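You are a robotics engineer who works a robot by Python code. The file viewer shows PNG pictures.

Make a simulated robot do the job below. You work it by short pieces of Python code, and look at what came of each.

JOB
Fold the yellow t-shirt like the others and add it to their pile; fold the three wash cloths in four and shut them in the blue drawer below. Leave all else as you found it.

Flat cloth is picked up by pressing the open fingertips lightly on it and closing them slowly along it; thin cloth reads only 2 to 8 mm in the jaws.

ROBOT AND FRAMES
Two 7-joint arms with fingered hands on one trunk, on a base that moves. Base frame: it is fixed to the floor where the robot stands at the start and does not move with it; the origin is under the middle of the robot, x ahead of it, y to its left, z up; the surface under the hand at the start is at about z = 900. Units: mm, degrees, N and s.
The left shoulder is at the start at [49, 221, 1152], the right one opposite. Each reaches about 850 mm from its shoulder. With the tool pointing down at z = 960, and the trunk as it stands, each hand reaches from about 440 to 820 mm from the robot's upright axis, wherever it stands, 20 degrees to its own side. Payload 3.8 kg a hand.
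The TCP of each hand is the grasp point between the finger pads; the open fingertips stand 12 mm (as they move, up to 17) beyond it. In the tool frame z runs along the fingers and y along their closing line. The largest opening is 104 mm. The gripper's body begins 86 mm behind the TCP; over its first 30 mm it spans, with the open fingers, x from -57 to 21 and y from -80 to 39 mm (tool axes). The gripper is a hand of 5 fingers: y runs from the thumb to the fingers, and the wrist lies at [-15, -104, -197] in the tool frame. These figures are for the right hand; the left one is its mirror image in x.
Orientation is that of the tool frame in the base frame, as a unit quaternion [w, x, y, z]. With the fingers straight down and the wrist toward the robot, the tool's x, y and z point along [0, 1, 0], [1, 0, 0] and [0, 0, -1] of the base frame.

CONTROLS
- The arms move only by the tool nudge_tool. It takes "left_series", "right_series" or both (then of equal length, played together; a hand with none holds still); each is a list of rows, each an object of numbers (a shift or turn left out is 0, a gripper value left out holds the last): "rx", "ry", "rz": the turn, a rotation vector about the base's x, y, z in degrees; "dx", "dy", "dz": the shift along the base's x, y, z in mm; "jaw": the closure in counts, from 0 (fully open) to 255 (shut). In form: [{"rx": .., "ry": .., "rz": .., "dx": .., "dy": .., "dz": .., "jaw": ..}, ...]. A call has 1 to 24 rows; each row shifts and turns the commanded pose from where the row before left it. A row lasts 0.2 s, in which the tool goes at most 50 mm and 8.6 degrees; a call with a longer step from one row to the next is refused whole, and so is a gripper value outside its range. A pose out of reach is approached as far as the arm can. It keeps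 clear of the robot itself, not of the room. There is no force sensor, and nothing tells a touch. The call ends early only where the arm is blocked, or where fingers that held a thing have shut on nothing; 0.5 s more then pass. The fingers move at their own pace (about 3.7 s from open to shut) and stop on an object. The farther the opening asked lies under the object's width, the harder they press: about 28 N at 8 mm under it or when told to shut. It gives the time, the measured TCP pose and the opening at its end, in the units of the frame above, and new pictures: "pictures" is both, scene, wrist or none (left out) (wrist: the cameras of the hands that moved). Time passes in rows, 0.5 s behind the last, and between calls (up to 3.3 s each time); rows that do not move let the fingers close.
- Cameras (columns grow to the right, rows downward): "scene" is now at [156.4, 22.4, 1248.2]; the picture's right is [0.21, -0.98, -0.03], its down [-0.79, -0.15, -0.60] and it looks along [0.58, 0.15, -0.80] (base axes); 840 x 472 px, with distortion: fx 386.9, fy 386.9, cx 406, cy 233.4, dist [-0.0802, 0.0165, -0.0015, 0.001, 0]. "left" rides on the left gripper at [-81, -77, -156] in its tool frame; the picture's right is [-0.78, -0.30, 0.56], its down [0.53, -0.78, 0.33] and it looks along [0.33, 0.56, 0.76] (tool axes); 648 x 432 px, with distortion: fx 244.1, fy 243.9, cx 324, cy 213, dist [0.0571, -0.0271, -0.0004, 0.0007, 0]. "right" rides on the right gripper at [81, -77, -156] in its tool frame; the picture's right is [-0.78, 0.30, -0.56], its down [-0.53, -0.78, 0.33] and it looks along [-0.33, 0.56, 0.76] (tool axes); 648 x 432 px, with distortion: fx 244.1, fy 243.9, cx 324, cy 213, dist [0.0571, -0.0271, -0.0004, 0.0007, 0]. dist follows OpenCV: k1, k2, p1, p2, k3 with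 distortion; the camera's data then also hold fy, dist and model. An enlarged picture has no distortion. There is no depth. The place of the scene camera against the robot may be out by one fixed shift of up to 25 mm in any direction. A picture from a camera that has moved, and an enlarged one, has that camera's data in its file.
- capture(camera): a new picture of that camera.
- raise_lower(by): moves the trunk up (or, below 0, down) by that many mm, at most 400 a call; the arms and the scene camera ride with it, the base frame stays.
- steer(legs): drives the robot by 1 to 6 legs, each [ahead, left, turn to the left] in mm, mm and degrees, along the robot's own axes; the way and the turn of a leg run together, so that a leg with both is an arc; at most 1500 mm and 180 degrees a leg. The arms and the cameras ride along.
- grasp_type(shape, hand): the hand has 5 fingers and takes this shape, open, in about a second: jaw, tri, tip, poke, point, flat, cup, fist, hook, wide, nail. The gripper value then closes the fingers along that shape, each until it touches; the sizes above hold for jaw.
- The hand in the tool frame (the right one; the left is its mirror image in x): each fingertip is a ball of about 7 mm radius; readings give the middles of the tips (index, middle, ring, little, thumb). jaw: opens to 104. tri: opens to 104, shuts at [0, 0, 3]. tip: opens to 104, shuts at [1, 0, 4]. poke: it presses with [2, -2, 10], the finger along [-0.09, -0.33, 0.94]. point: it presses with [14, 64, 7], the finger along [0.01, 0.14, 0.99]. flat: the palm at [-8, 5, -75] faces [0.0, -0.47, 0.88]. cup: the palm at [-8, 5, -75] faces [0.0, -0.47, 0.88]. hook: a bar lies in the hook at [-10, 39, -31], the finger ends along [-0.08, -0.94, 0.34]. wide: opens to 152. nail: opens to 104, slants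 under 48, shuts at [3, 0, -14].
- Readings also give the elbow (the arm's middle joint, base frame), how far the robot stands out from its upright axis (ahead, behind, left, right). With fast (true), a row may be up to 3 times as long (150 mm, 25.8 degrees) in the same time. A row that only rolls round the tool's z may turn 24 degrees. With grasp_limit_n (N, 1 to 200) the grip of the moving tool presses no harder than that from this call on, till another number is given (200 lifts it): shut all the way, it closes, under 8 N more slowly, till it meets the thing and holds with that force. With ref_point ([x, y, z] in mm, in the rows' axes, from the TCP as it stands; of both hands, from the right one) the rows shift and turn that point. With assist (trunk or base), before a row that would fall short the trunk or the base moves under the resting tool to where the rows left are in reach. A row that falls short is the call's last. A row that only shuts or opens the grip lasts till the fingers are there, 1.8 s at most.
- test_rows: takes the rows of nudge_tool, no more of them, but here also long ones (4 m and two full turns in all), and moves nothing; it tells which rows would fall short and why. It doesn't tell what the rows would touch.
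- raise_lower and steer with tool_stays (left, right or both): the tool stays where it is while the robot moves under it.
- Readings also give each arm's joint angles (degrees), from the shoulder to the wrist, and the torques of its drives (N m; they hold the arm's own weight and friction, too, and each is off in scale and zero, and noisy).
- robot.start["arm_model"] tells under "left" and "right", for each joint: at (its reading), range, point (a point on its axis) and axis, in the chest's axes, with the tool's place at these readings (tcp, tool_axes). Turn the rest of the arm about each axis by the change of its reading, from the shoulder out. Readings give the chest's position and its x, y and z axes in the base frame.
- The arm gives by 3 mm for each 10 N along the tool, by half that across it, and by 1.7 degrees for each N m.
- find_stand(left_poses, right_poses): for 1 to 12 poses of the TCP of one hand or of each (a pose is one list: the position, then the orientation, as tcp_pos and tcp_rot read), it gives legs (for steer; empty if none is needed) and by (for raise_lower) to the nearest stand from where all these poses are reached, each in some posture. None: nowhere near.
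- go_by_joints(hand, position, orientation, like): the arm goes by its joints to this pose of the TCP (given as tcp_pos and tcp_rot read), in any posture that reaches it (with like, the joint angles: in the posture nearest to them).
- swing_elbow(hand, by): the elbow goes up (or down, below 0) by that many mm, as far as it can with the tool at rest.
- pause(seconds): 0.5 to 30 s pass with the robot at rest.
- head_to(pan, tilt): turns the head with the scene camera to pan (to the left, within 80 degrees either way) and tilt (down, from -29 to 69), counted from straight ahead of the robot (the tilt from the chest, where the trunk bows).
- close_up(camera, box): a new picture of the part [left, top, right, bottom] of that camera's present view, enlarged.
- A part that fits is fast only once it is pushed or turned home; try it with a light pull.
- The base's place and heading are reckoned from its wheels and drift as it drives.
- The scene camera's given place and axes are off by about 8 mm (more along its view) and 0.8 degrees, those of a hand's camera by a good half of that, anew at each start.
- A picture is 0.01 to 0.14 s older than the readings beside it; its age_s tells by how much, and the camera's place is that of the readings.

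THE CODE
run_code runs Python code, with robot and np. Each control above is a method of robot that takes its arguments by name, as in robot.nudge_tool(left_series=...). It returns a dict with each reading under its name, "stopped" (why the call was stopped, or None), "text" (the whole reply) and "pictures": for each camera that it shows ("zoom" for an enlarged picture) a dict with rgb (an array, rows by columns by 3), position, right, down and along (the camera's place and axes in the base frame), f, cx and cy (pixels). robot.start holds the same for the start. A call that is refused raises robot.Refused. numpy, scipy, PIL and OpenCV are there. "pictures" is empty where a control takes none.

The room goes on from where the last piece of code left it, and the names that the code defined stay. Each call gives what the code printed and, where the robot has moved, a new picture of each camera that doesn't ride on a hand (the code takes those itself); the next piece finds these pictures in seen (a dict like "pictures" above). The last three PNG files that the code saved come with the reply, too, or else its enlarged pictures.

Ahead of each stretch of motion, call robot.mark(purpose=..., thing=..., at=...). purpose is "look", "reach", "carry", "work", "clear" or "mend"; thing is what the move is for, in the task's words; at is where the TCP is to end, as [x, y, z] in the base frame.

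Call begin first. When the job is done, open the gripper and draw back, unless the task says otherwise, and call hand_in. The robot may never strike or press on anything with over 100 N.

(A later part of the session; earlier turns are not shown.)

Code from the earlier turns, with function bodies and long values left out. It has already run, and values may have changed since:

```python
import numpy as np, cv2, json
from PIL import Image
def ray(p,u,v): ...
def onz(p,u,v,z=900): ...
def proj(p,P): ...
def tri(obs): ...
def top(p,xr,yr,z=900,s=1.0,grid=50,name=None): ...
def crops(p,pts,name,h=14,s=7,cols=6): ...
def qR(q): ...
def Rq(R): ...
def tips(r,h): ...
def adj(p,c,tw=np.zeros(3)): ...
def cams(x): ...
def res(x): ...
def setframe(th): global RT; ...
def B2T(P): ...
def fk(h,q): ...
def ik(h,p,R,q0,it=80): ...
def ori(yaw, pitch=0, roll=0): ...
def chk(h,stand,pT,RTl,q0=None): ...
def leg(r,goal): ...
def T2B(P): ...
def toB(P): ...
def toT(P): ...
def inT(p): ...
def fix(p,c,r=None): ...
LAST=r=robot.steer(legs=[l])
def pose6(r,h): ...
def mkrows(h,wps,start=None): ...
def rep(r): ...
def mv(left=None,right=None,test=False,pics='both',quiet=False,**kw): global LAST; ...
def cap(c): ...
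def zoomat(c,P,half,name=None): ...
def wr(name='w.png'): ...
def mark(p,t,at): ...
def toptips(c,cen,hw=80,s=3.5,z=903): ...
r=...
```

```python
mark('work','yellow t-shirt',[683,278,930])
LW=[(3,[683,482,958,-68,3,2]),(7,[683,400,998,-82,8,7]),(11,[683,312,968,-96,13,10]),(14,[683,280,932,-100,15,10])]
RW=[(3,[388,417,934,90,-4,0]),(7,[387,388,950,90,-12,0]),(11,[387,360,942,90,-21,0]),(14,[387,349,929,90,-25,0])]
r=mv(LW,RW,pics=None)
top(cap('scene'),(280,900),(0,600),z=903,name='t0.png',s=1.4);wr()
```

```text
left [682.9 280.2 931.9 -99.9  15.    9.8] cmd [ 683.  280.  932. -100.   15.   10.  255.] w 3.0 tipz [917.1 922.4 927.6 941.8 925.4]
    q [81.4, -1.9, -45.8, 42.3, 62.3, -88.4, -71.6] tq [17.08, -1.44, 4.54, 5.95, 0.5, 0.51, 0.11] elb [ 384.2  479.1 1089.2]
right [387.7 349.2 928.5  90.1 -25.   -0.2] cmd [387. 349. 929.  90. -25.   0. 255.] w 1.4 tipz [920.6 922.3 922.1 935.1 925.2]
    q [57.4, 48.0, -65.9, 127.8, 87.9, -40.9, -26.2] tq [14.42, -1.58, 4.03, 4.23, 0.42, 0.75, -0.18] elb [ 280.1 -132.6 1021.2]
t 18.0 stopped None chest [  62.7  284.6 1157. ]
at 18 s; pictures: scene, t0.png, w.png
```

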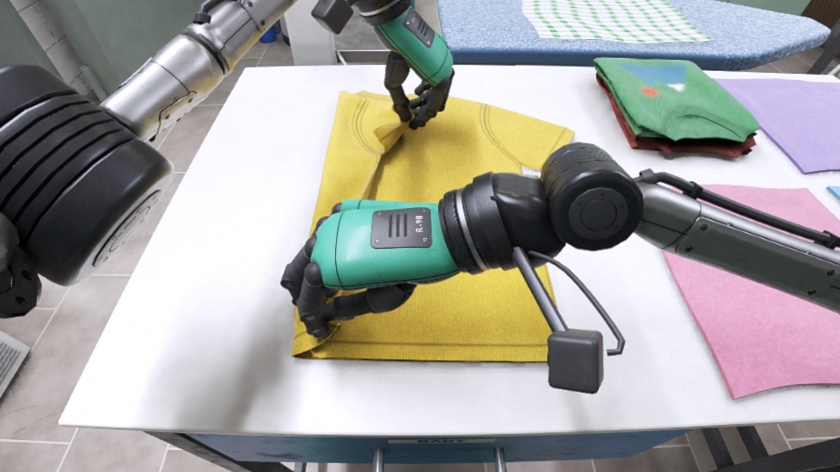

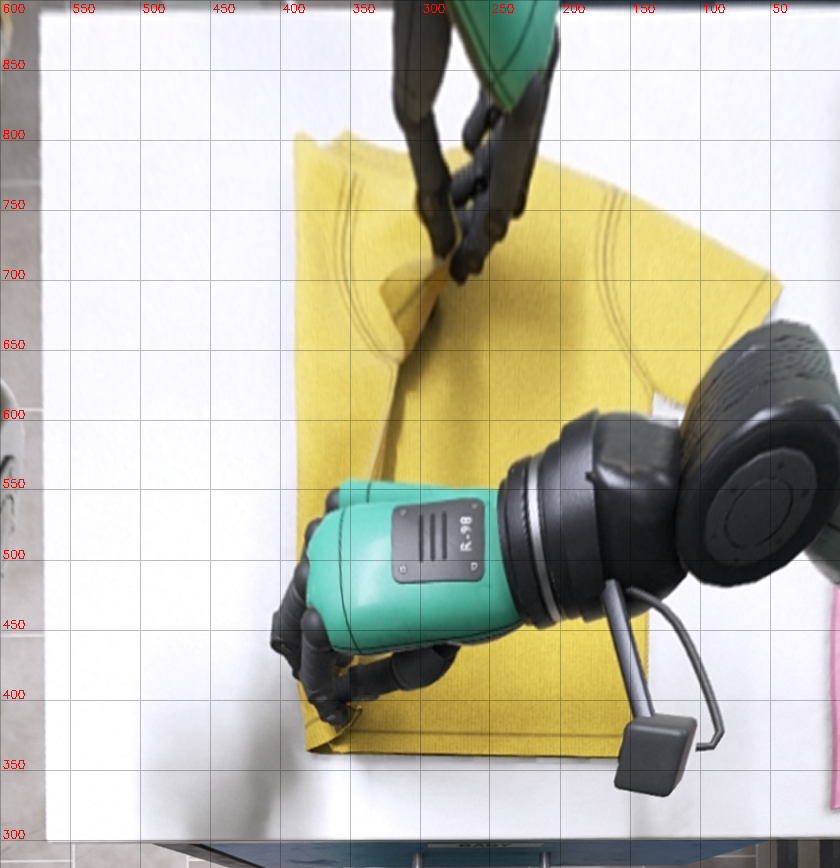

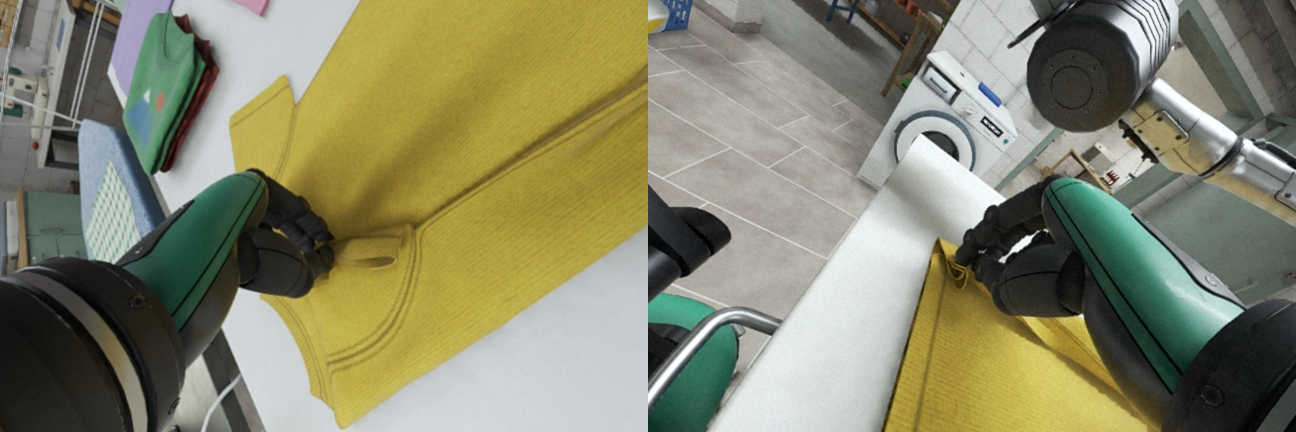

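```python
zoomat('right',[388,355,920],65,'a.png')
mark('clear','yellow t-shirt',[683,230,975])
LW=[(3,[683,272,933,-100,13,10,205]),(6,[683,258,938,-98,9,8,170]),(10,[670,235,985,-92,4,5,170])]
RW=[(3,[387,341,930,90,-22,0,205]),(6,[387,326,935,90,-15,0,170]),(10,[395,280,985,85,-6,0,170])]
r=mv(LW,RW,pics=None)
top(cap('scene'),(280,900),(0,600),z=905,name='t0.png',s=1.4);wr()
```

```text
left [670.7 235.4 984.6 -91.9   4.2   4.9] cmd [670. 235. 985. -92.   4.   5. 170.] w 32.1 tipz [970.9 972.5 978.3 991.2 976.3]
    q [88.1, -1.2, -53.3, 40.8, 80.2, -83.7, -58.5] tq [18.14, -1.95, 5.21, 4.52, 0.62, 0.56, 0.07] elb [ 389.2  479.9 1121. ]
right [395.  280.7 985.   85.2  -6.4  -0. ] cmd [395. 280. 985.  85.  -6.   0. 170.] w 33.2 tipz [976.5 977.2 980.6 992.9 972.5]
    q [73.0, 51.5, -61.6, 132.0, 90.8, -63.5, -9.2] tq [14.64, -1.29, 4.57, 1.57, 0.32, 0.77, -0.3] elb [ 298.2 -145.9 1081.2]
t 20.7 stopped None chest [  62.7  284.6 1157.5]
at 21 s; pictures: scene, a.png, t0.png, w.png
```

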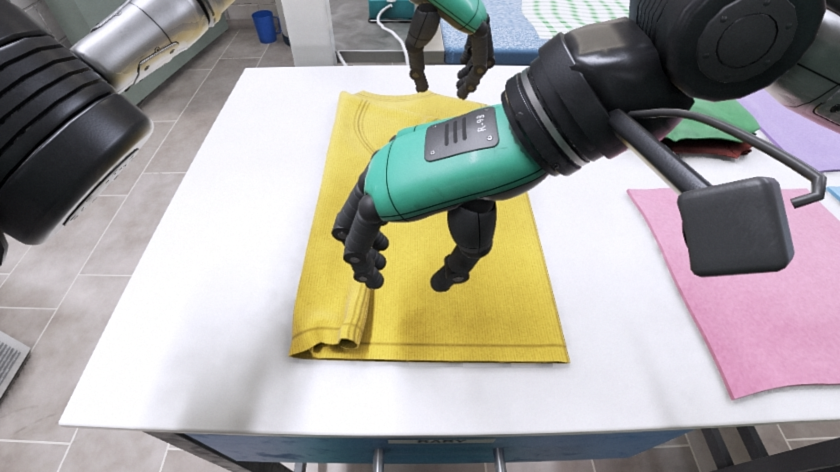

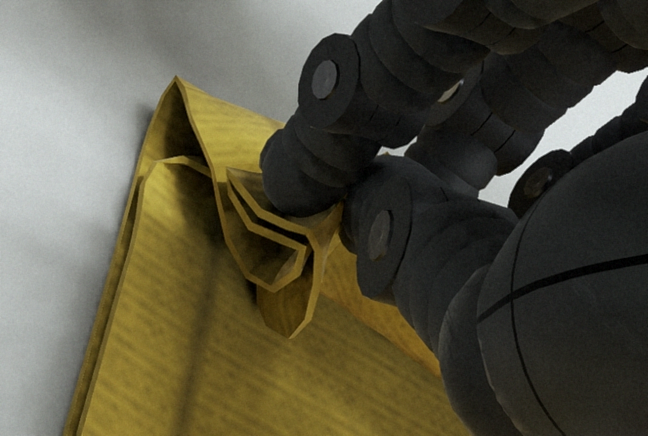

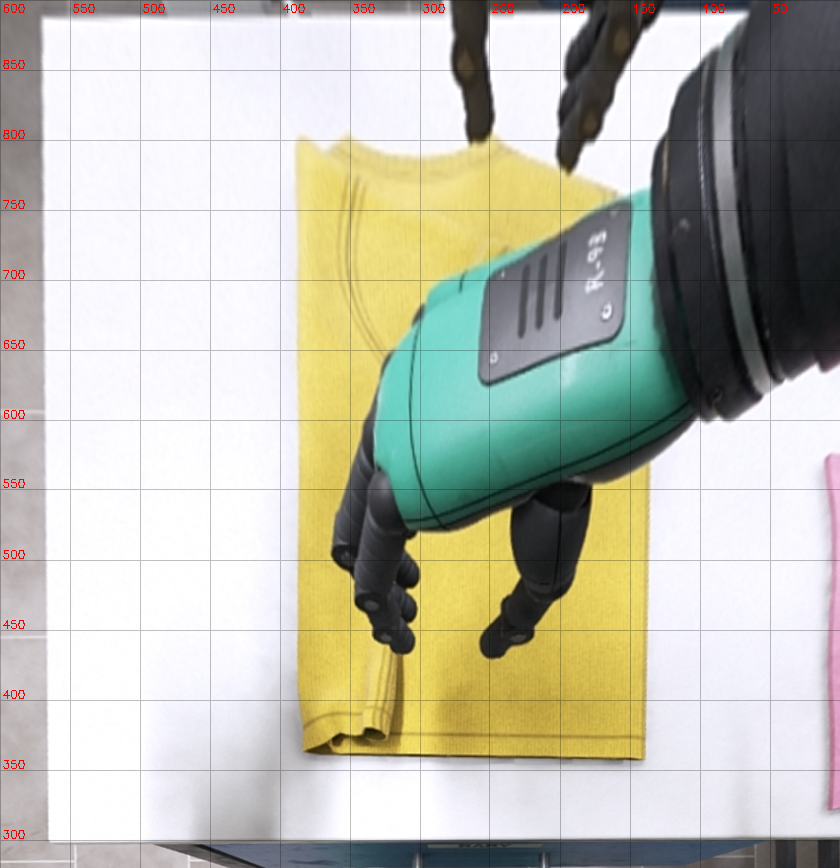

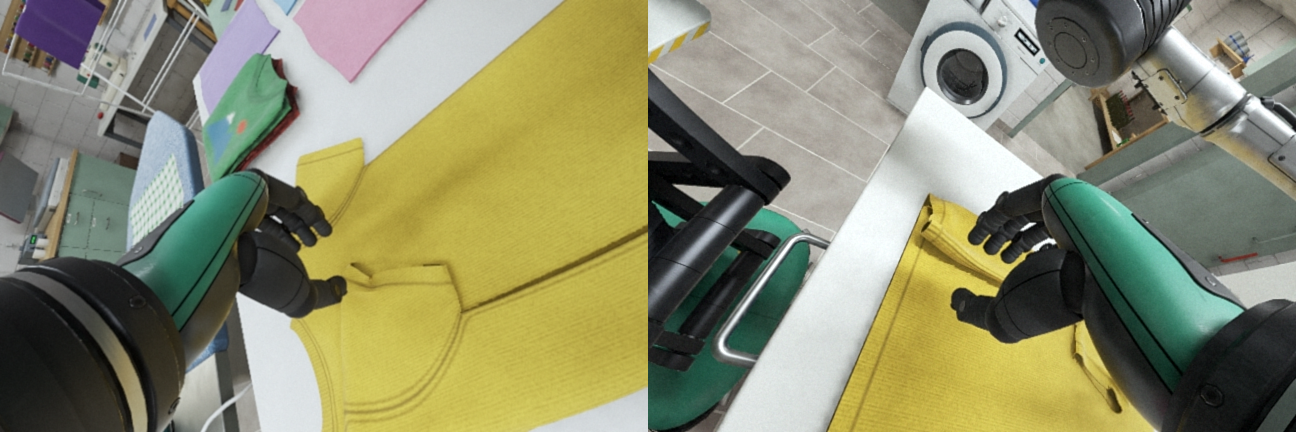

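```python
zoomat('right',[385,350,910],55,'a.png');zoomat('left',[670,275,910],75,'b.png');zoomat('scene',[385,350,910],70,'c.png');
```

```text
at 21 s; pictures: a.png, b.png, c.png
```

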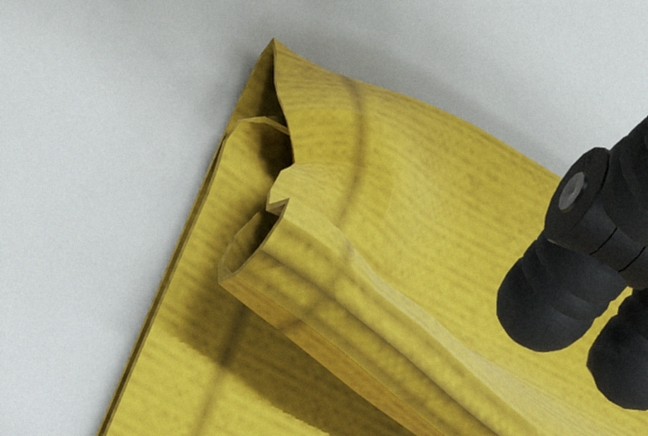

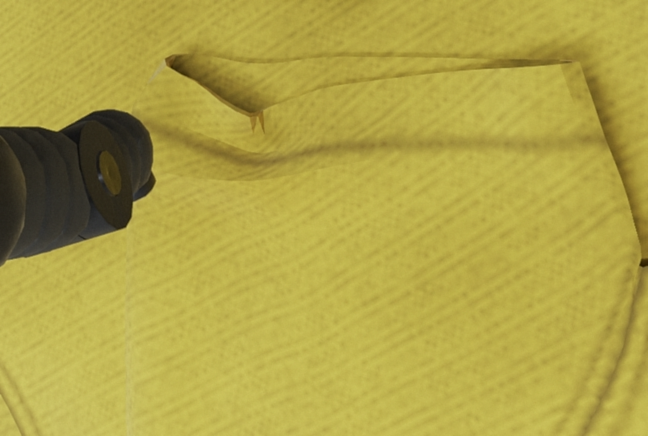

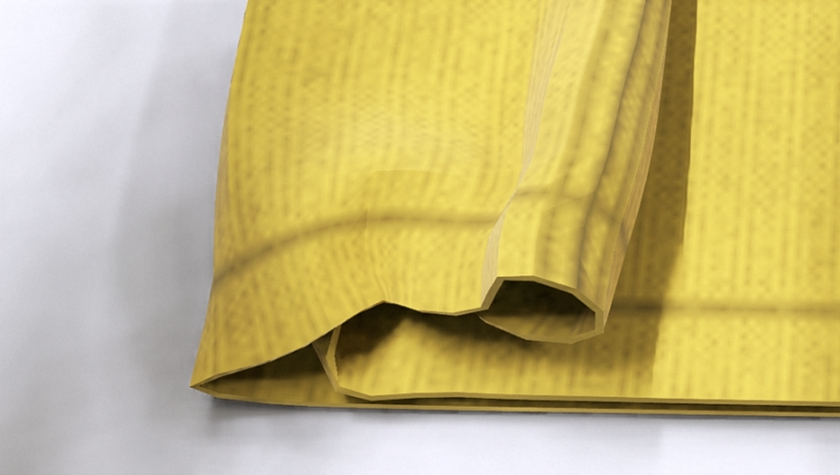

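```python
mark('reach','yellow t-shirt',[671,85,915])
LW=[(4,[630,280,995,-90,0,2,182]),(9,[470,260,985,-90,0,0,182]),(15,[384,163,932,-90,0,0,182])]
RW=[(4,[440,150,990,78,0,0,182]),(9,[600,88,975,66,0,0,182]),(15,[671,85,932,62,0,0,182])]
mv(LW,RW,test=True)
r=mv(LW,RW,pics=None)
Image.fromarray(np.hstack([toptips('left',(400,160)),toptips('right',(660,85))])).save('a.png')
```

```text
left_series max step 39.27491293434016 1.841455402663882
right_series max step 45.912505083038106 3.0747930011628424
every row is in reach
left fingertips at the last pose, as now bent (base frame): [[403.0, -9.0, 928.0], [419.0, -15.0, 928.0], [433.0, -22.0, 932.0], [447.0, -30.0, 944.0], [426.0, 34.0, 929.0]]
right fingertips at the last pose, as now bent (base frame): [[670.0, -146.0, 928.0], [682.0, -158.0, 928.0], [692.0, -171.0, 932.0], [703.0, -182.0, 944.0], [637.0, -183.0, 929.0]]
left [384.5 163.3 932.2 -90.1  -0.   -0.2] cmd [384. 163. 932. -90.   0.   0. 182.] w 29.2 tipz [921.2 921.  924.6 936.7 922. ]
    q [62.0, 15.5, -62.7, 114.8, 66.7, -79.8, -5.8] tq [10.86, -2.6, 6.98, 4.44, 0.25, 0.94, 0.08] elb [339.4 562.6 995. ]
right [671.   85.4 931.5  62.    0.1  -0.3] cmd [671.  85. 932.  62.   0.   0. 182.] w 29.7 tipz [920.2 921.  924.8 936.8 921.7]
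    q [77.4, 44.4, -60.8, 72.6, 94.7, -70.0, -40.5] tq [21.01, -0.51, 5.13, 3.46, 0.5, 0.64, -0.23] elb [ 325.1 -119.  1086.9]
t 24.2 stopped None chest [  62.5  284.5 1157.5]
at 24 s; pictures: scene, a.png
```

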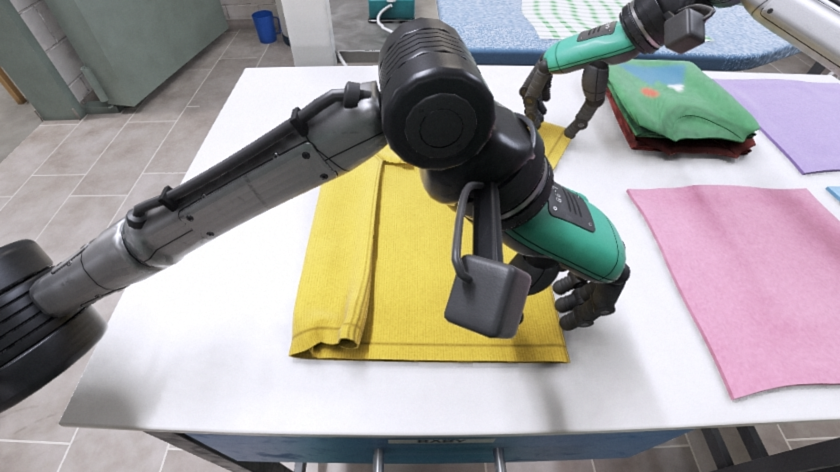

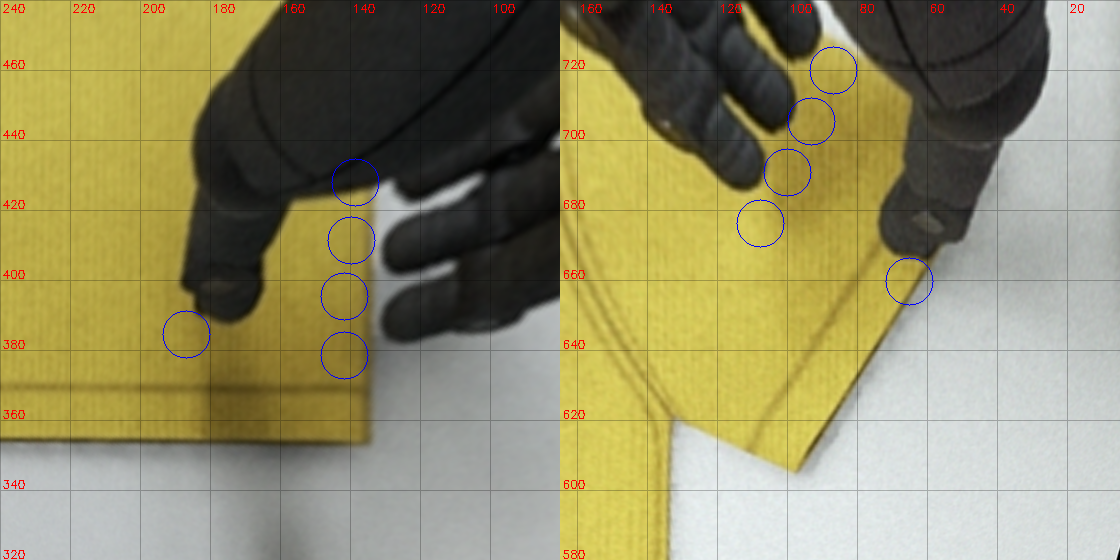

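```python
LW=[(4,[381,159.5,911]),(5,[]),(9,[381,170,911,None,None,None,222]),(10,[381,175,911,None,None,None,255]),(12,[381,181,911]),(13,[])]
RW=[(4,[671,85,911.5]),(5,[]),(9,[675,92.5,911.5,None,None,None,222]),(10,[676,94.5,911.5,None,None,None,255]),(13,[])]
r=mv(LW,RW,pics=None)
print(r['left_fingertips'],r['right_fingertips'])
top(cap('scene'),(280,900),(0,600),z=905,name='t0.png',s=1.4);wr()
Image.fromarray(np.hstack([toptips('left',(440,260),hw=200,s=1.6),toptips('right',(640,200),hw=200,s=1.6)])).save('a.png')
```

```text
left [380.1 181.6 912.8 -90.1  -0.2  -0.2] cmd [381. 181. 911. -90.   0.   0. 255.] w 6.5 tipz [901.5 903.1 904.4 917.5 906.2]
    q [59.1, 19.7, -63.1, 117.6, 66.0, -77.9, -7.5] tq [10.04, -1.37, 5.62, 2.82, -0.09, 0.04, 0.02] elb [326.9 583.4 985. ]
right [675.5  95.3 913.6  62.   -0.1   0. ] cmd [676.   94.5 911.5  62.    0.    0.  255. ] w 7.3 tipz [903.8 904.6 905.9 920.  907.7]
    q [76.0, 42.2, -61.0, 70.4, 93.9, -68.4, -41.5] tq [20.28, -1.05, 4.18, 2.72, 0.16, 0.49, -0.33] elb [ 329.9 -109.6 1079. ]
t 27.6 stopped None chest [  61.3  284.9 1157.5]
[[-1.0, 12.5, 4.3], [10.0, 9.0, 2.7], [27.4, 5.9, 1.3], [42.9, 7.1, -11.8], [0.2, -3.2, -0.4]] [[2.6, 10.1, 2.8], [-12.2, 8.2, 2.0], [-27.0, 6.8, 0.7], [-43.8, 6.2, -13.4], [-0.5, -2.6, -1.1]]
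at 28 s; pictures: scene, t0.png, w.png, a.png
```

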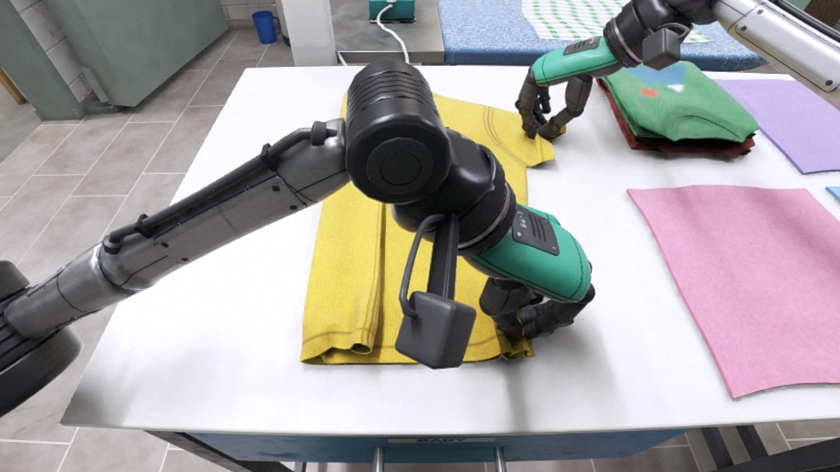

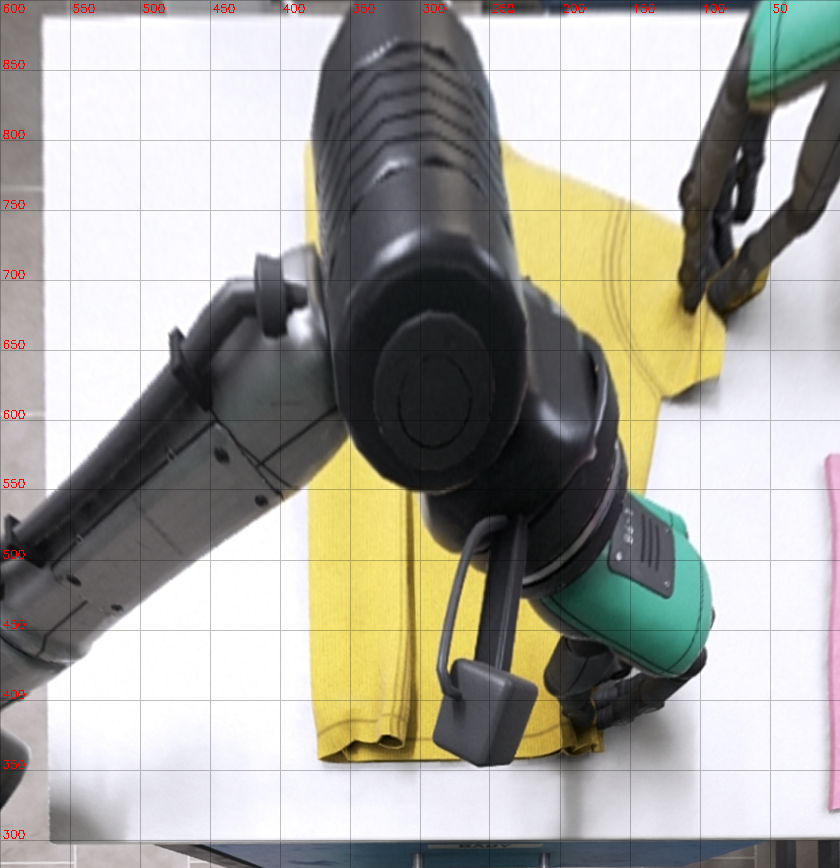

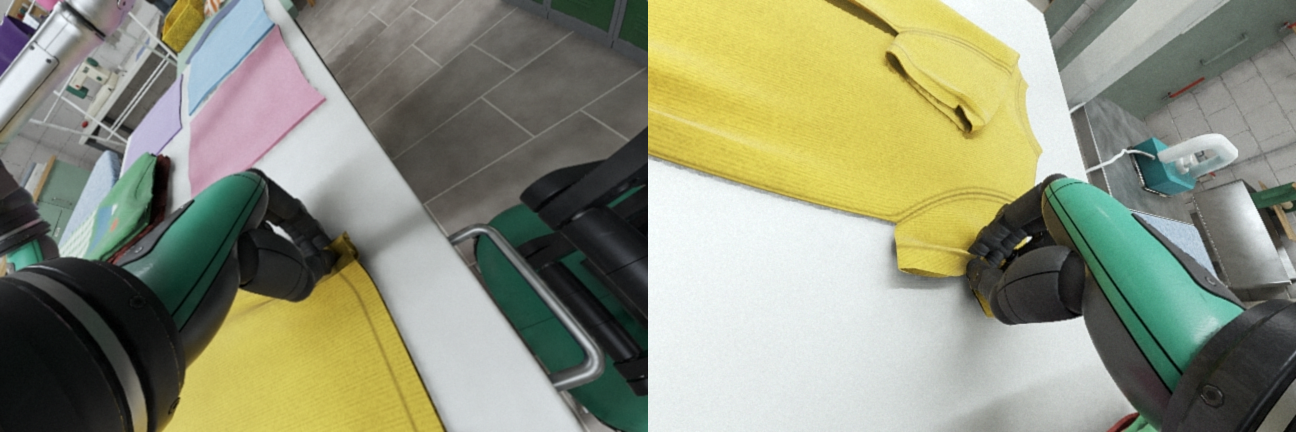

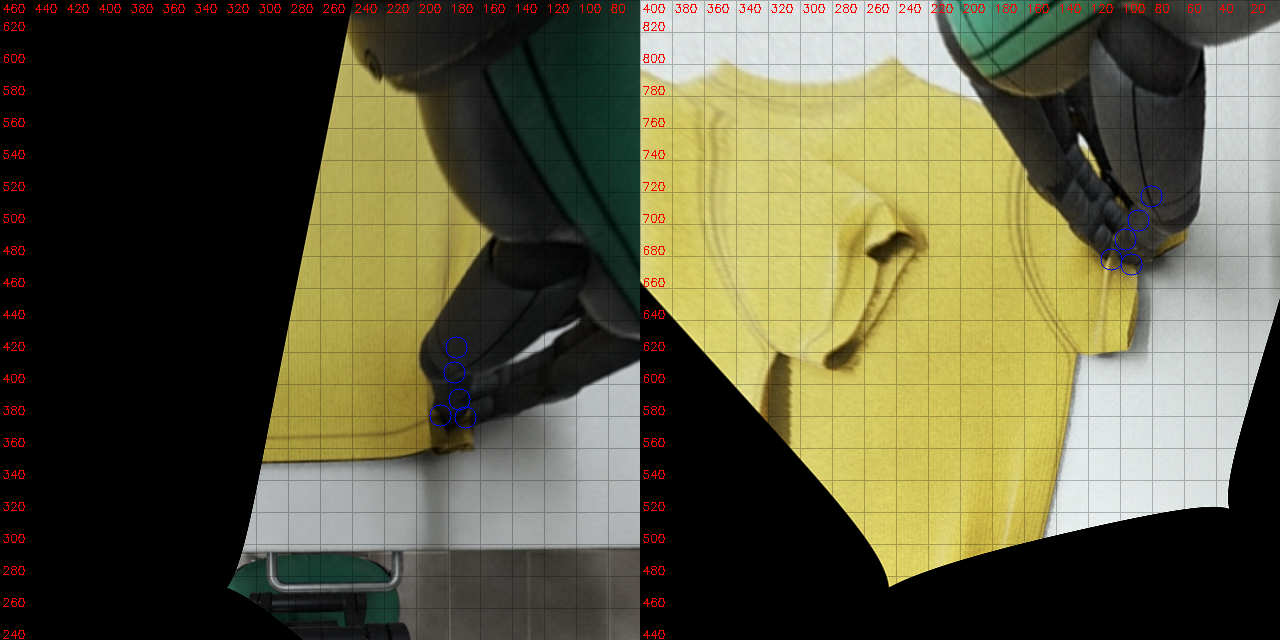

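```python
mark('work','yellow t-shirt',[676,315,938])
RW=[(3,[676,112,958,68,3,-2]),(7,[676,195,998,82,8,-8]),(11,[676,283,972,95,13,-12]),(14,[676,314,938,98,15,-12])]
LW=[(3,[381,184,928,-90,-4,0]),(7,[381,202,940,-90,-12,0]),(11,[381,220,936,-90,-21,0]),(14,[381,228,928,-90,-25,0])]
mv(LW,RW,test=True)
r=mv(LW,RW,pics=None)
top(cap('scene'),(280,900),(0,600),z=905,name='t0.png',s=1.4);wr();zoomat('left',[381,222,920],65,'a.png');
```

```text
left_series max step 7.38120965696003 2.444154659590919
right_series max step 26.359620217294484 4.530914918645019
every row is in reach
left fingertips at the last pose, as now bent (base frame): [[433.0, 62.0, 930.0], [445.0, 60.0, 929.0], [461.0, 58.0, 930.0], [478.0, 56.0, 942.0], [439.0, 76.0, 927.0]]
right fingertips at the last pose, as now bent (base frame): [[745.0, 55.0, 932.0], [758.0, 50.0, 936.0], [772.0, 45.0, 941.0], [785.0, 48.0, 957.0], [744.0, 43.0, 940.0]]
left [381.6 228.4 928.6 -89.9 -24.9  -0. ] cmd [381. 228. 928. -90. -25.   0. 255.] w 5.7 tipz [923.  922.9 922.5 935.  920.9]
    q [40.0, 39.6, -48.3, 128.1, 81.8, -55.2, -29.1] tq [8.54, 0.51, 5.68, 5.06, 0.5, 0.94, 0.14] elb [240.6 677.2 960.1]
right [676.2 314.4 937.9  98.   15.  -12.1] cmd [676. 314. 938.  98.  15. -12. 255.] w 7.0 tipz [924.7 929.4 934.  950.9 932.3]
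    q [88.7, 6.6, -70.1, 51.2, 83.9, -77.6, -61.6] tq [24.74, -2.23, 4.06, 3.94, 0.38, 0.48, -0.3] elb [ 397.    61.6 1115.1]
t 31.1 stopped None chest [  62.7  284.6 1156.9]
at 31 s; pictures: scene, t0.png, w.png, a.png
```

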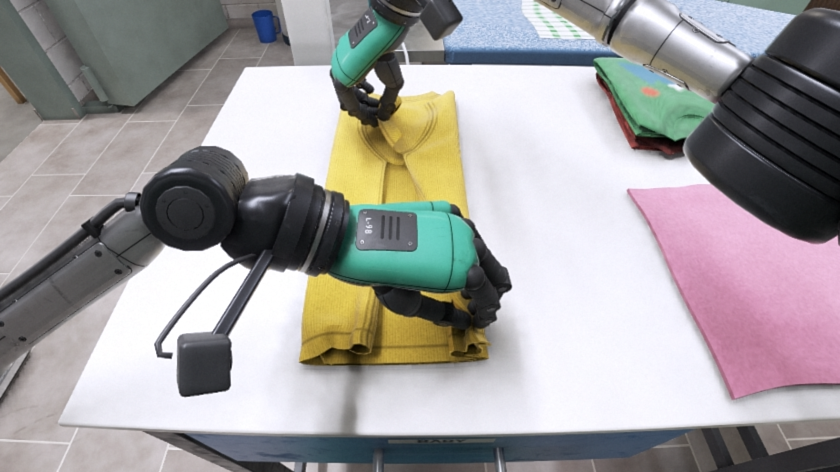

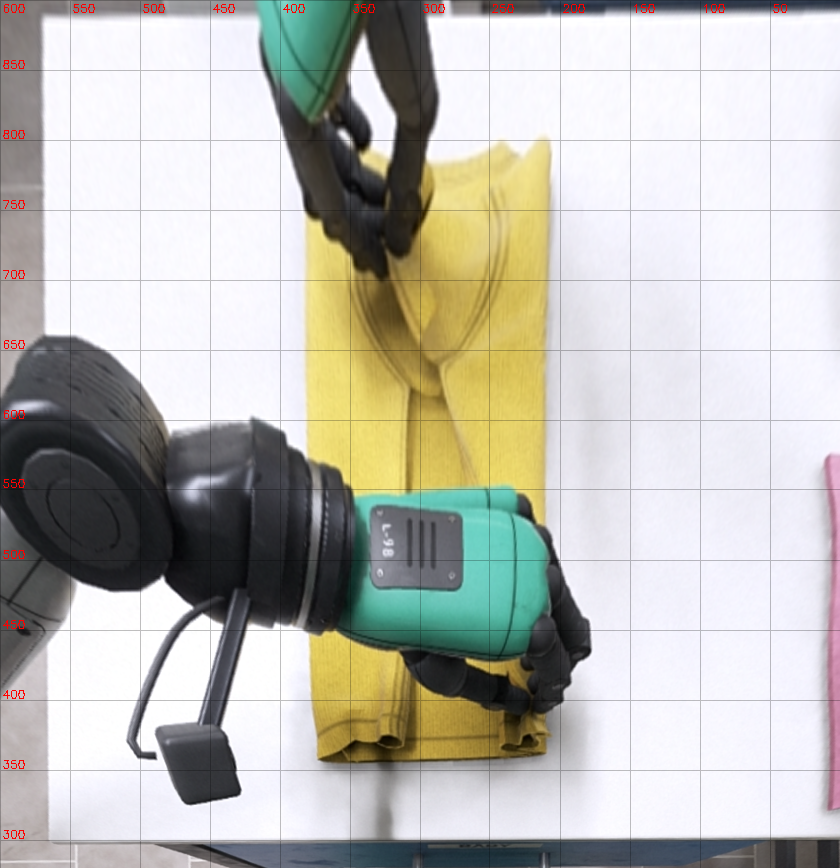

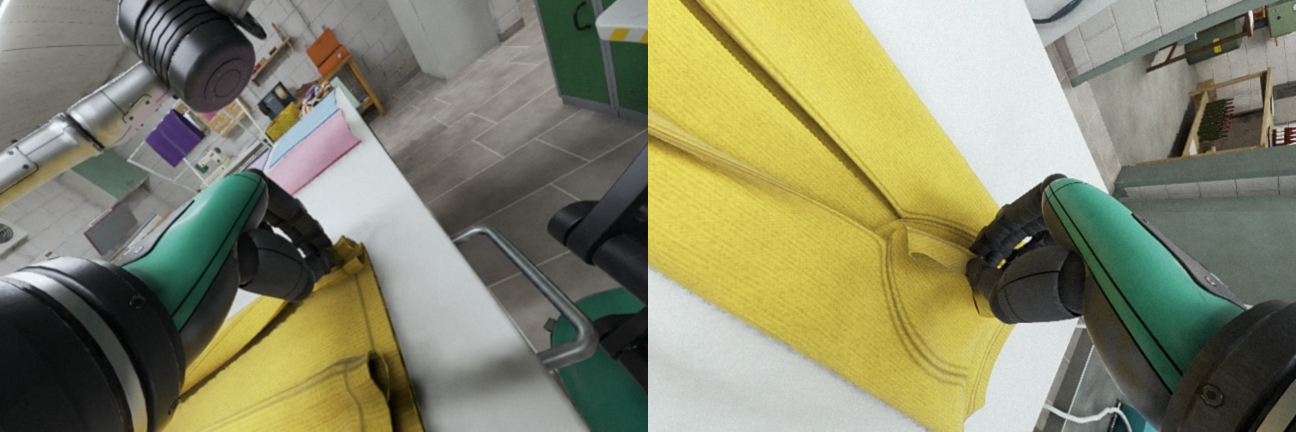

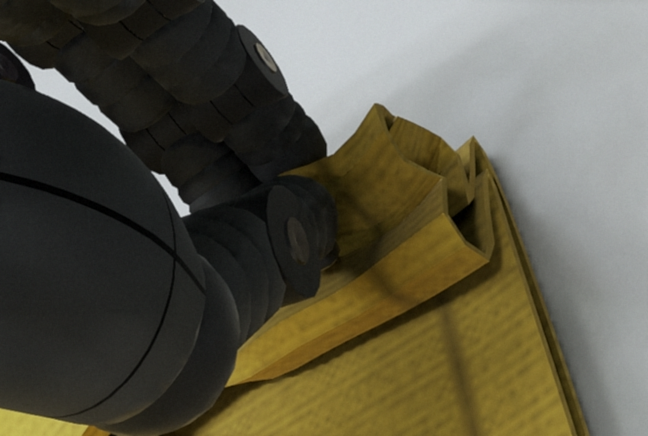

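```python
mark('clear','yellow t-shirt',[660,200,1010])
RW=[(3,[676,323,939,98,13,-12,205]),(6,[676,338,944,96,9,-10,170]),(9,[672,345,978,88,4,-6,170]),(16,[660,200,1015,45,0,0,170])]
LW=[(3,[381,239,929,-90,-20,0,205]),(6,[381,262,928,-90,-10,0,170]),(9,[385,300,945,-88,-4,0,170]),(16,[500,430,1015,-50,0,0,170])]
mv(LW,RW,test=True)
r=mv(LW,RW,pics=None)
top(cap('scene'),(280,900),(0,600),z=908,name='t0.png',s=1.4);wr();zoomat('scene',[400,290,910],150,'a.png');
```

```text
left_series max step 36.41561073221209 7.84829217091209
right_series max step 31.518511164076262 8.401463027354223
every row is in reach
left fingertips at the last pose, as now bent (base frame): [[626.0, 206.0, 1011.0], [636.0, 212.0, 1012.0], [650.0, 222.0, 1014.0], [666.0, 225.0, 1027.0], [622.0, 219.0, 1015.0]]
right fingertips at the last pose, as now bent (base frame): [[698.0, -49.0, 1012.0], [699.0, -63.0, 1013.0], [704.0, -78.0, 1014.0], [711.0, -92.0, 1028.0], [687.0, -56.0, 1016.0]]
left [ 500.5  430.6 1014.7  -50.     0.1   -0.2] cmd [ 500.  430. 1015.  -50.    0.    0.  170.] w 32.9 tipz [1003.2 1003.7 1006.8 1019.6 1005. ]
    q [60.1, 55.7, -36.4, 122.3, 80.4, -81.2, 4.0] tq [10.23, 3.06, 7.44, 1.94, -0.02, 0.95, 0.09] elb [ 251.2  739.6 1062. ]
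right [ 660.2  201.1 1014.7   44.8    0.     0. ] cmd [ 660.  200. 1015.   45.    0.    0.  170.] w 34.6 tipz [1003.9 1003.6 1006.6 1020.3 1004.2]
    q [86.8, 36.9, -64.4, 85.0, 78.8, -70.8, 0.6] tq [21.93, -1.78, 5.48, 2.22, 0.25, 0.63, -0.29] elb [ 355.   -85.7 1117.1]
t 34.8 stopped None chest [  62.6  284.8 1157.2]
at 35 s; pictures: scene, t0.png, w.png, a.png
```

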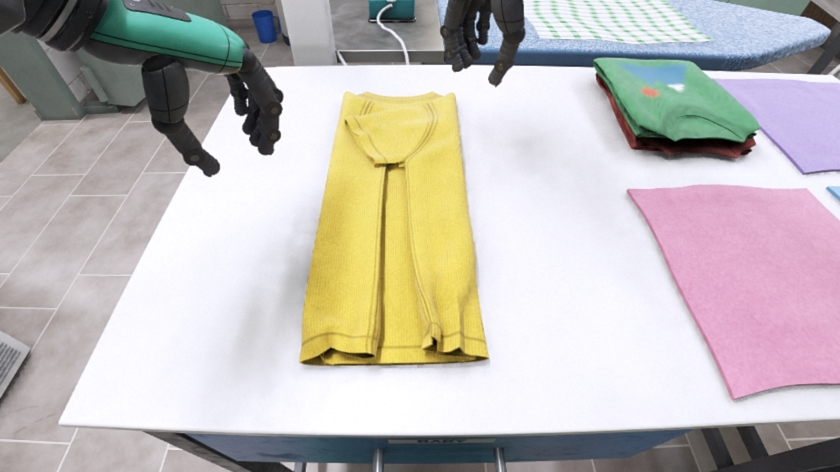

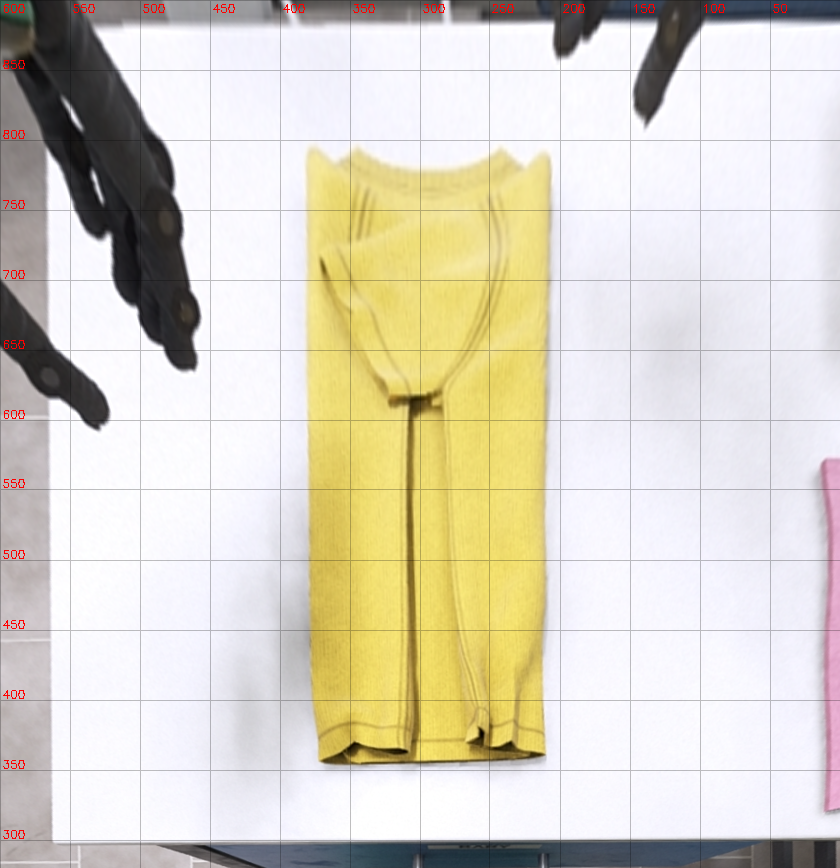

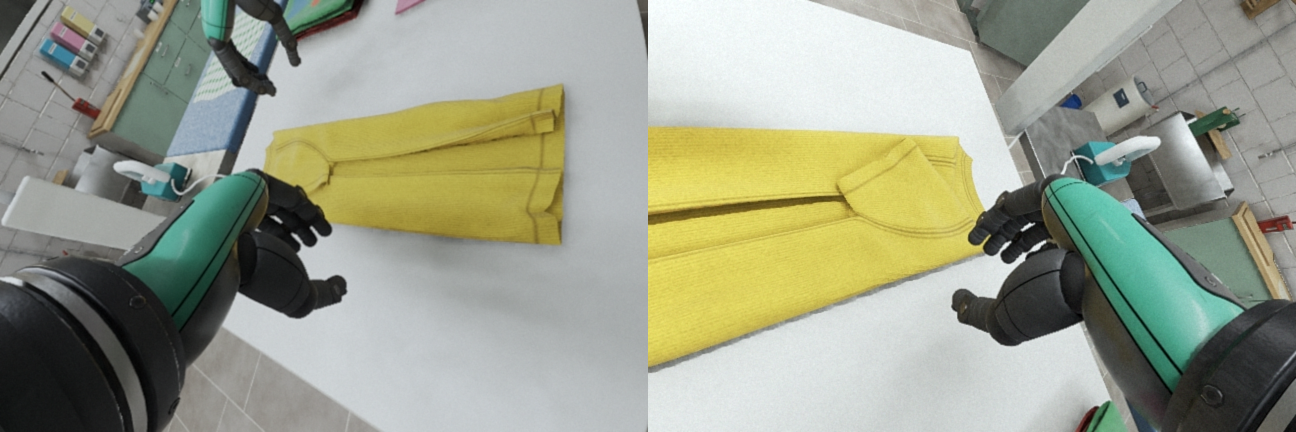

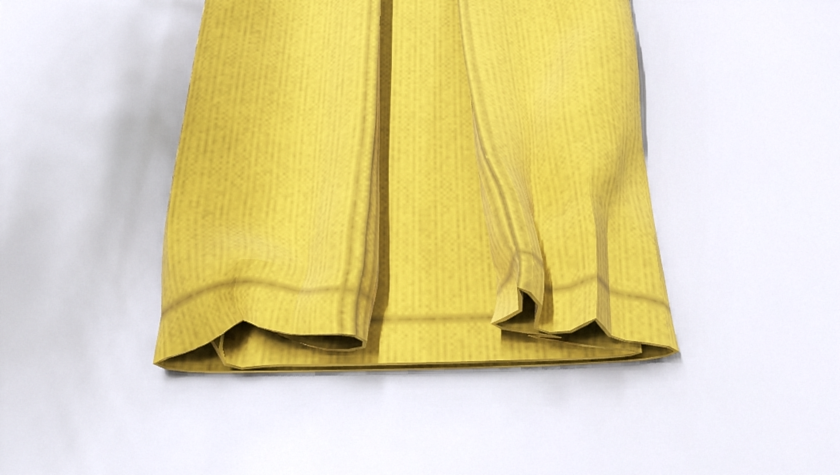

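```python
for st in(50,-30,-60):
    for h,p,o in [('left',(392,362,945),(-35,-10,-7)),('right',(392,228,945),(35,-10,7)),('left',(340,362,945),(-35,0,-7)),('left',(768,352,912),(-35,0,-7)),('right',(768,237,912),(35,0,7))]:
        q,e,P=chk(h,(st,284.5,0.8),p,ori(*o),LAST[h+'_joint angles']);print(st,h,p,round(e),q,P[3],P[5])
mark('reach','yellow t-shirt',[768,352,914])
LW=[(6,[670,385,990,-41,0,-4,160]),(12,[768,353,940,-35,0,-7,160])]
RW=[(6,[725,215,985,39,0,4,160]),(12,[768,236,940,35,0,7,160])]
mv(LW,RW,test=True)
r=mv(LW,RW,pics=None)
Image.fromarray(np.hstack([toptips('left',(750,350),z=907),toptips('right',(750,240),z=907)])).save('a.png');wr()
```

```text
50 left (392, 362, 945) 38 [ 40.4  57.7 -37.6 141.   61.5 -68.9  30.6] [ 204.5  745.1 1020.2] [ 357.2  472.7 1124.8]
50 right (392, 228, 945) 40 [ 79.8  65.2 -77.5 141.   62.5 -55.9  45.8] [ 248.7 -186.9 1111.4] [ 359.1  122.9 1126.8]
50 left (340, 362, 945) 52 [ 50.2  50.2 -43.6 141.   67.4 -87.3  38.2] [ 245.2  719.8 1016.6] [ 351.9  438.5 1150.4]
50 left (768, 352, 912) 0 [ 82.7   5.5 -48.4  30.6  66.5 -62.4 -19.9] [ 383.6  516.2 1094.6] [ 704.6  443.7 1106. ]
50 right (768, 237, 912) 0 [ 85.8   9.8 -65.1  34.5  80.  -58.1 -14.4] [ 390.9   45.  1103.2] [ 704.5  145.2 1105.9]
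-30 left (392, 362, 945) 0 [ 44.4  56.4 -41.5 135.7  54.2 -64.1  31.2] [ 136.5  740.3 1022. ] [ 302.4  472.5 1117.9]
-30 right (392, 228, 945) 0 [ 67.5  62.6 -66.  136.3  53.4 -56.1  43.8] [ 168.2 -180.8 1082.2] [ 302.6  117.6 1117.9]
-30 left (340, 362, 945) 0 [ 49.5  55.6 -44.4 140.7  59.1 -76.9  37.3] [ 149.6  737.3 1029.6] [ 276.7  453.8 1138.9]
-30 left (768, 352, 912) 56 [ 90.4  -5.  -52.9   5.   76.2 -50.1 -33.3] [ 305.9  494.5 1108.2] [ 629.9  439.  1089.6]
-30 right (768, 237, 912) 53 [ 88.    3.1 -68.6  20.   85.8 -49.1 -22.6] [ 309.7  117.6 1128.7] [ 635.2  146.8 1088.5]
-60 left (392, 362, 945) 0 [ 47.2  52.7 -42.4 129.4  55.6 -64.3  27.5] [ 122.   728.5 1016.6] [ 302.4  472.3 1117.9]
-60 right (392, 228, 945) 0 [ 68.7  59.6 -66.  130.1  55.9 -55.3  39.8] [ 150.8 -171.8 1078.8] [ 302.5  117.7 1117.9]
-60 left (340, 362, 945) 0 [ 51.7  52.7 -45.2 134.6  59.9 -76.6  33.7] [ 132.2  727.7 1026.4] [ 276.6  454.  1138.9]
-60 left (768, 352, 912) 80 [ 89.7  -5.2 -54.4   5.   77.4 -46.8 -33.5] [ 275.3  493.6 1104.8] [ 598.7  436.2 1081.1]
-60 right (768, 237, 912) 77 [ 87.4   3.  -69.8  20.   86.2 -45.7 -22.5] [ 279.2  118.3 1124.1] [ 604.   148.  1079.3]
left_series max step 39.68006961939457 2.186636229462962
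right_series max step 16.12107558446396 1.5991675959698533
every row is in reach
left fingertips at the last pose, as now bent (base frame): [[852.0, 24.0, 937.0], [866.0, 33.0, 935.0], [880.0, 41.0, 937.0], [896.0, 49.0, 947.0], [830.0, 68.0, 937.0]]
right fingertips at the last pose, as now bent (base frame): [[823.0, -49.0, 937.0], [827.0, -66.0, 935.0], [831.0, -82.0, 936.0], [838.0, -98.0, 947.0], [777.0, -67.0, 937.0]]
left [767.6 353.1 939.6 -35.1   0.4  -6.9] cmd [768. 353. 940. -35.   0.  -7. 160.] w 38.1 tipz [929.3 926.7 928.7 939.3 930.2]
    q [84.0, 6.8, -47.7, 34.4, 65.5, -66.1, -17.1] tq [18.44, -0.48, 4.05, 5.6, 0.32, 0.84, 0.16] elb [ 387.3  523.4 1101.3]
right [767.9 237.5 939.3  35.1   0.2   6.9] cmd [768. 236. 940.  35.   0.   7. 160.] w 39.2 tipz [929.4 927.4 926.6 938.9 929.7]
    q [87.7, 11.6, -65.3, 38.5, 79.7, -60.8, -11.5] tq [26.16, -2.13, 2.9, 4.34, 0.31, 0.69, -0.18] elb [ 394.1   35.9 1112.9]
t 37.6 stopped None chest [  62.8  284.8 1157.1]
at 38 s; pictures: scene, a.png, w.png
```

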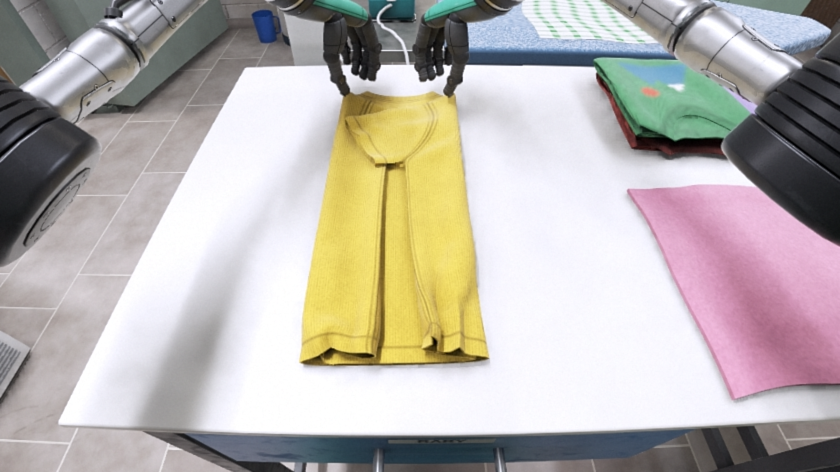

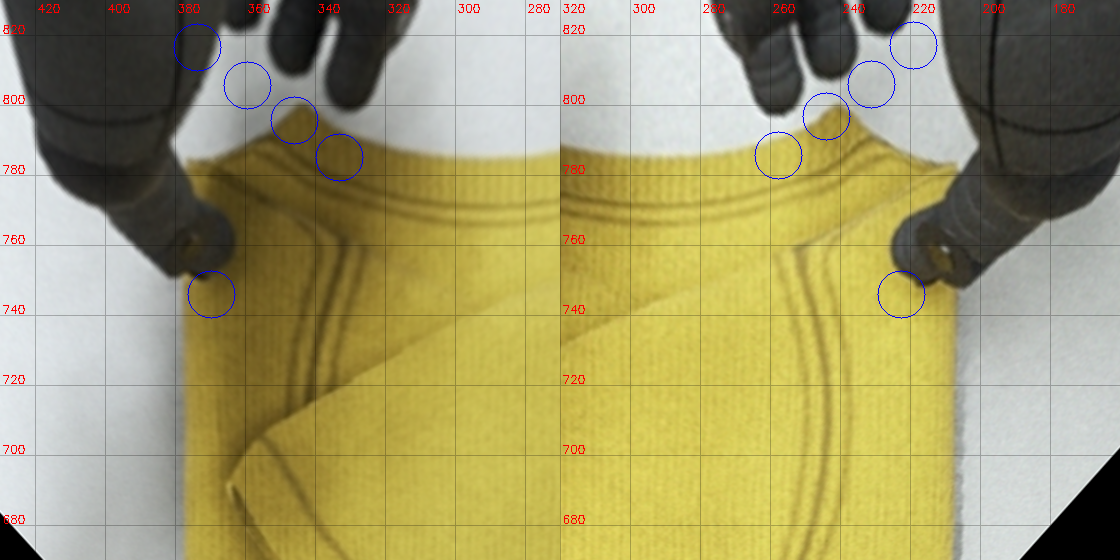

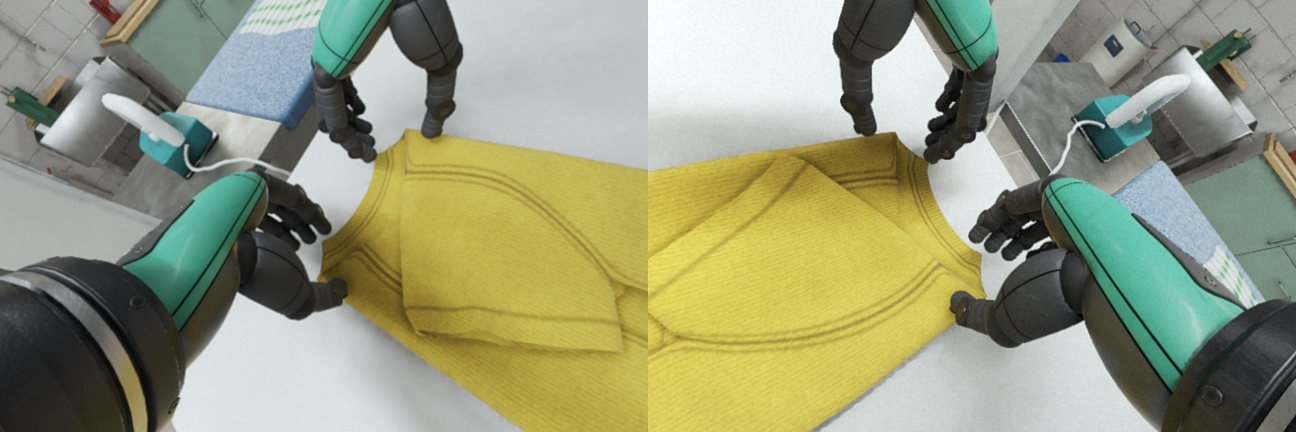

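```python
LW=[(4,[767,348,912.5]),(5,[]),(10,[759,353.5,912.5,None,None,None,222]),(11,[756,355.5,912.5,None,None,None,255]),(14,[])]
RW=[(4,[767,236,913]),(5,[]),(10,[759,231,913,None,None,None,222]),(11,[756,229.5,913,None,None,None,255]),(14,[])]
r=mv(LW,RW,pics=None)
print(r['left_fingertips'],r['right_fingertips'])
top(cap('scene'),(280,900),(0,600),z=908,name='t0.png',s=1.4)
zoomat('left',[755,355,910],80,'a.png');zoomat('right',[755,230,910],80,'b.png');
```

```text
left [755.6 355.  913.9 -35.2   0.2  -7. ] cmd [756.  355.5 912.5 -35.    0.   -7.  255. ] w 8.1 tipz [904.3 902.7 903.5 913.1 908.7]
    q [78.7, 10.2, -47.8, 42.3, 64.2, -65.2, -14.5] tq [16.3, 0.9, 3.7, 4.03, -0.29, 0.3, -0.02] elb [ 380.2  541.  1074.9]
right [755.5 230.2 914.2  35.2  -0.    6.9] cmd [756.  229.5 913.   35.    0.    7.  255. ] w 4.6 tipz [904.7 903.2 904.5 913.7 910. ]
    q [83.6, 16.0, -65.5, 46.2, 78.0, -59.1, -8.7] tq [22.64, -1.42, 2.88, 2.94, -0.01, 0.19, -0.36] elb [ 388.3   13.1 1093.1]
t 41.3 stopped None chest [  61.9  284.6 1157.2]
[[-1.3, 12.5, 2.7], [11.7, 10.7, 2.8], [27.6, 5.8, 0.0], [42.8, 9.4, -11.5], [0.0, 0.3, -1.8]] [[3.6, 8.7, 3.0], [-12.1, 8.1, 2.6], [-27.7, 4.7, -0.6], [-42.7, 6.5, -11.7], [-1.2, 4.6, -3.0]]
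at 42 s; pictures: scene, t0.png, a.png, b.png
```

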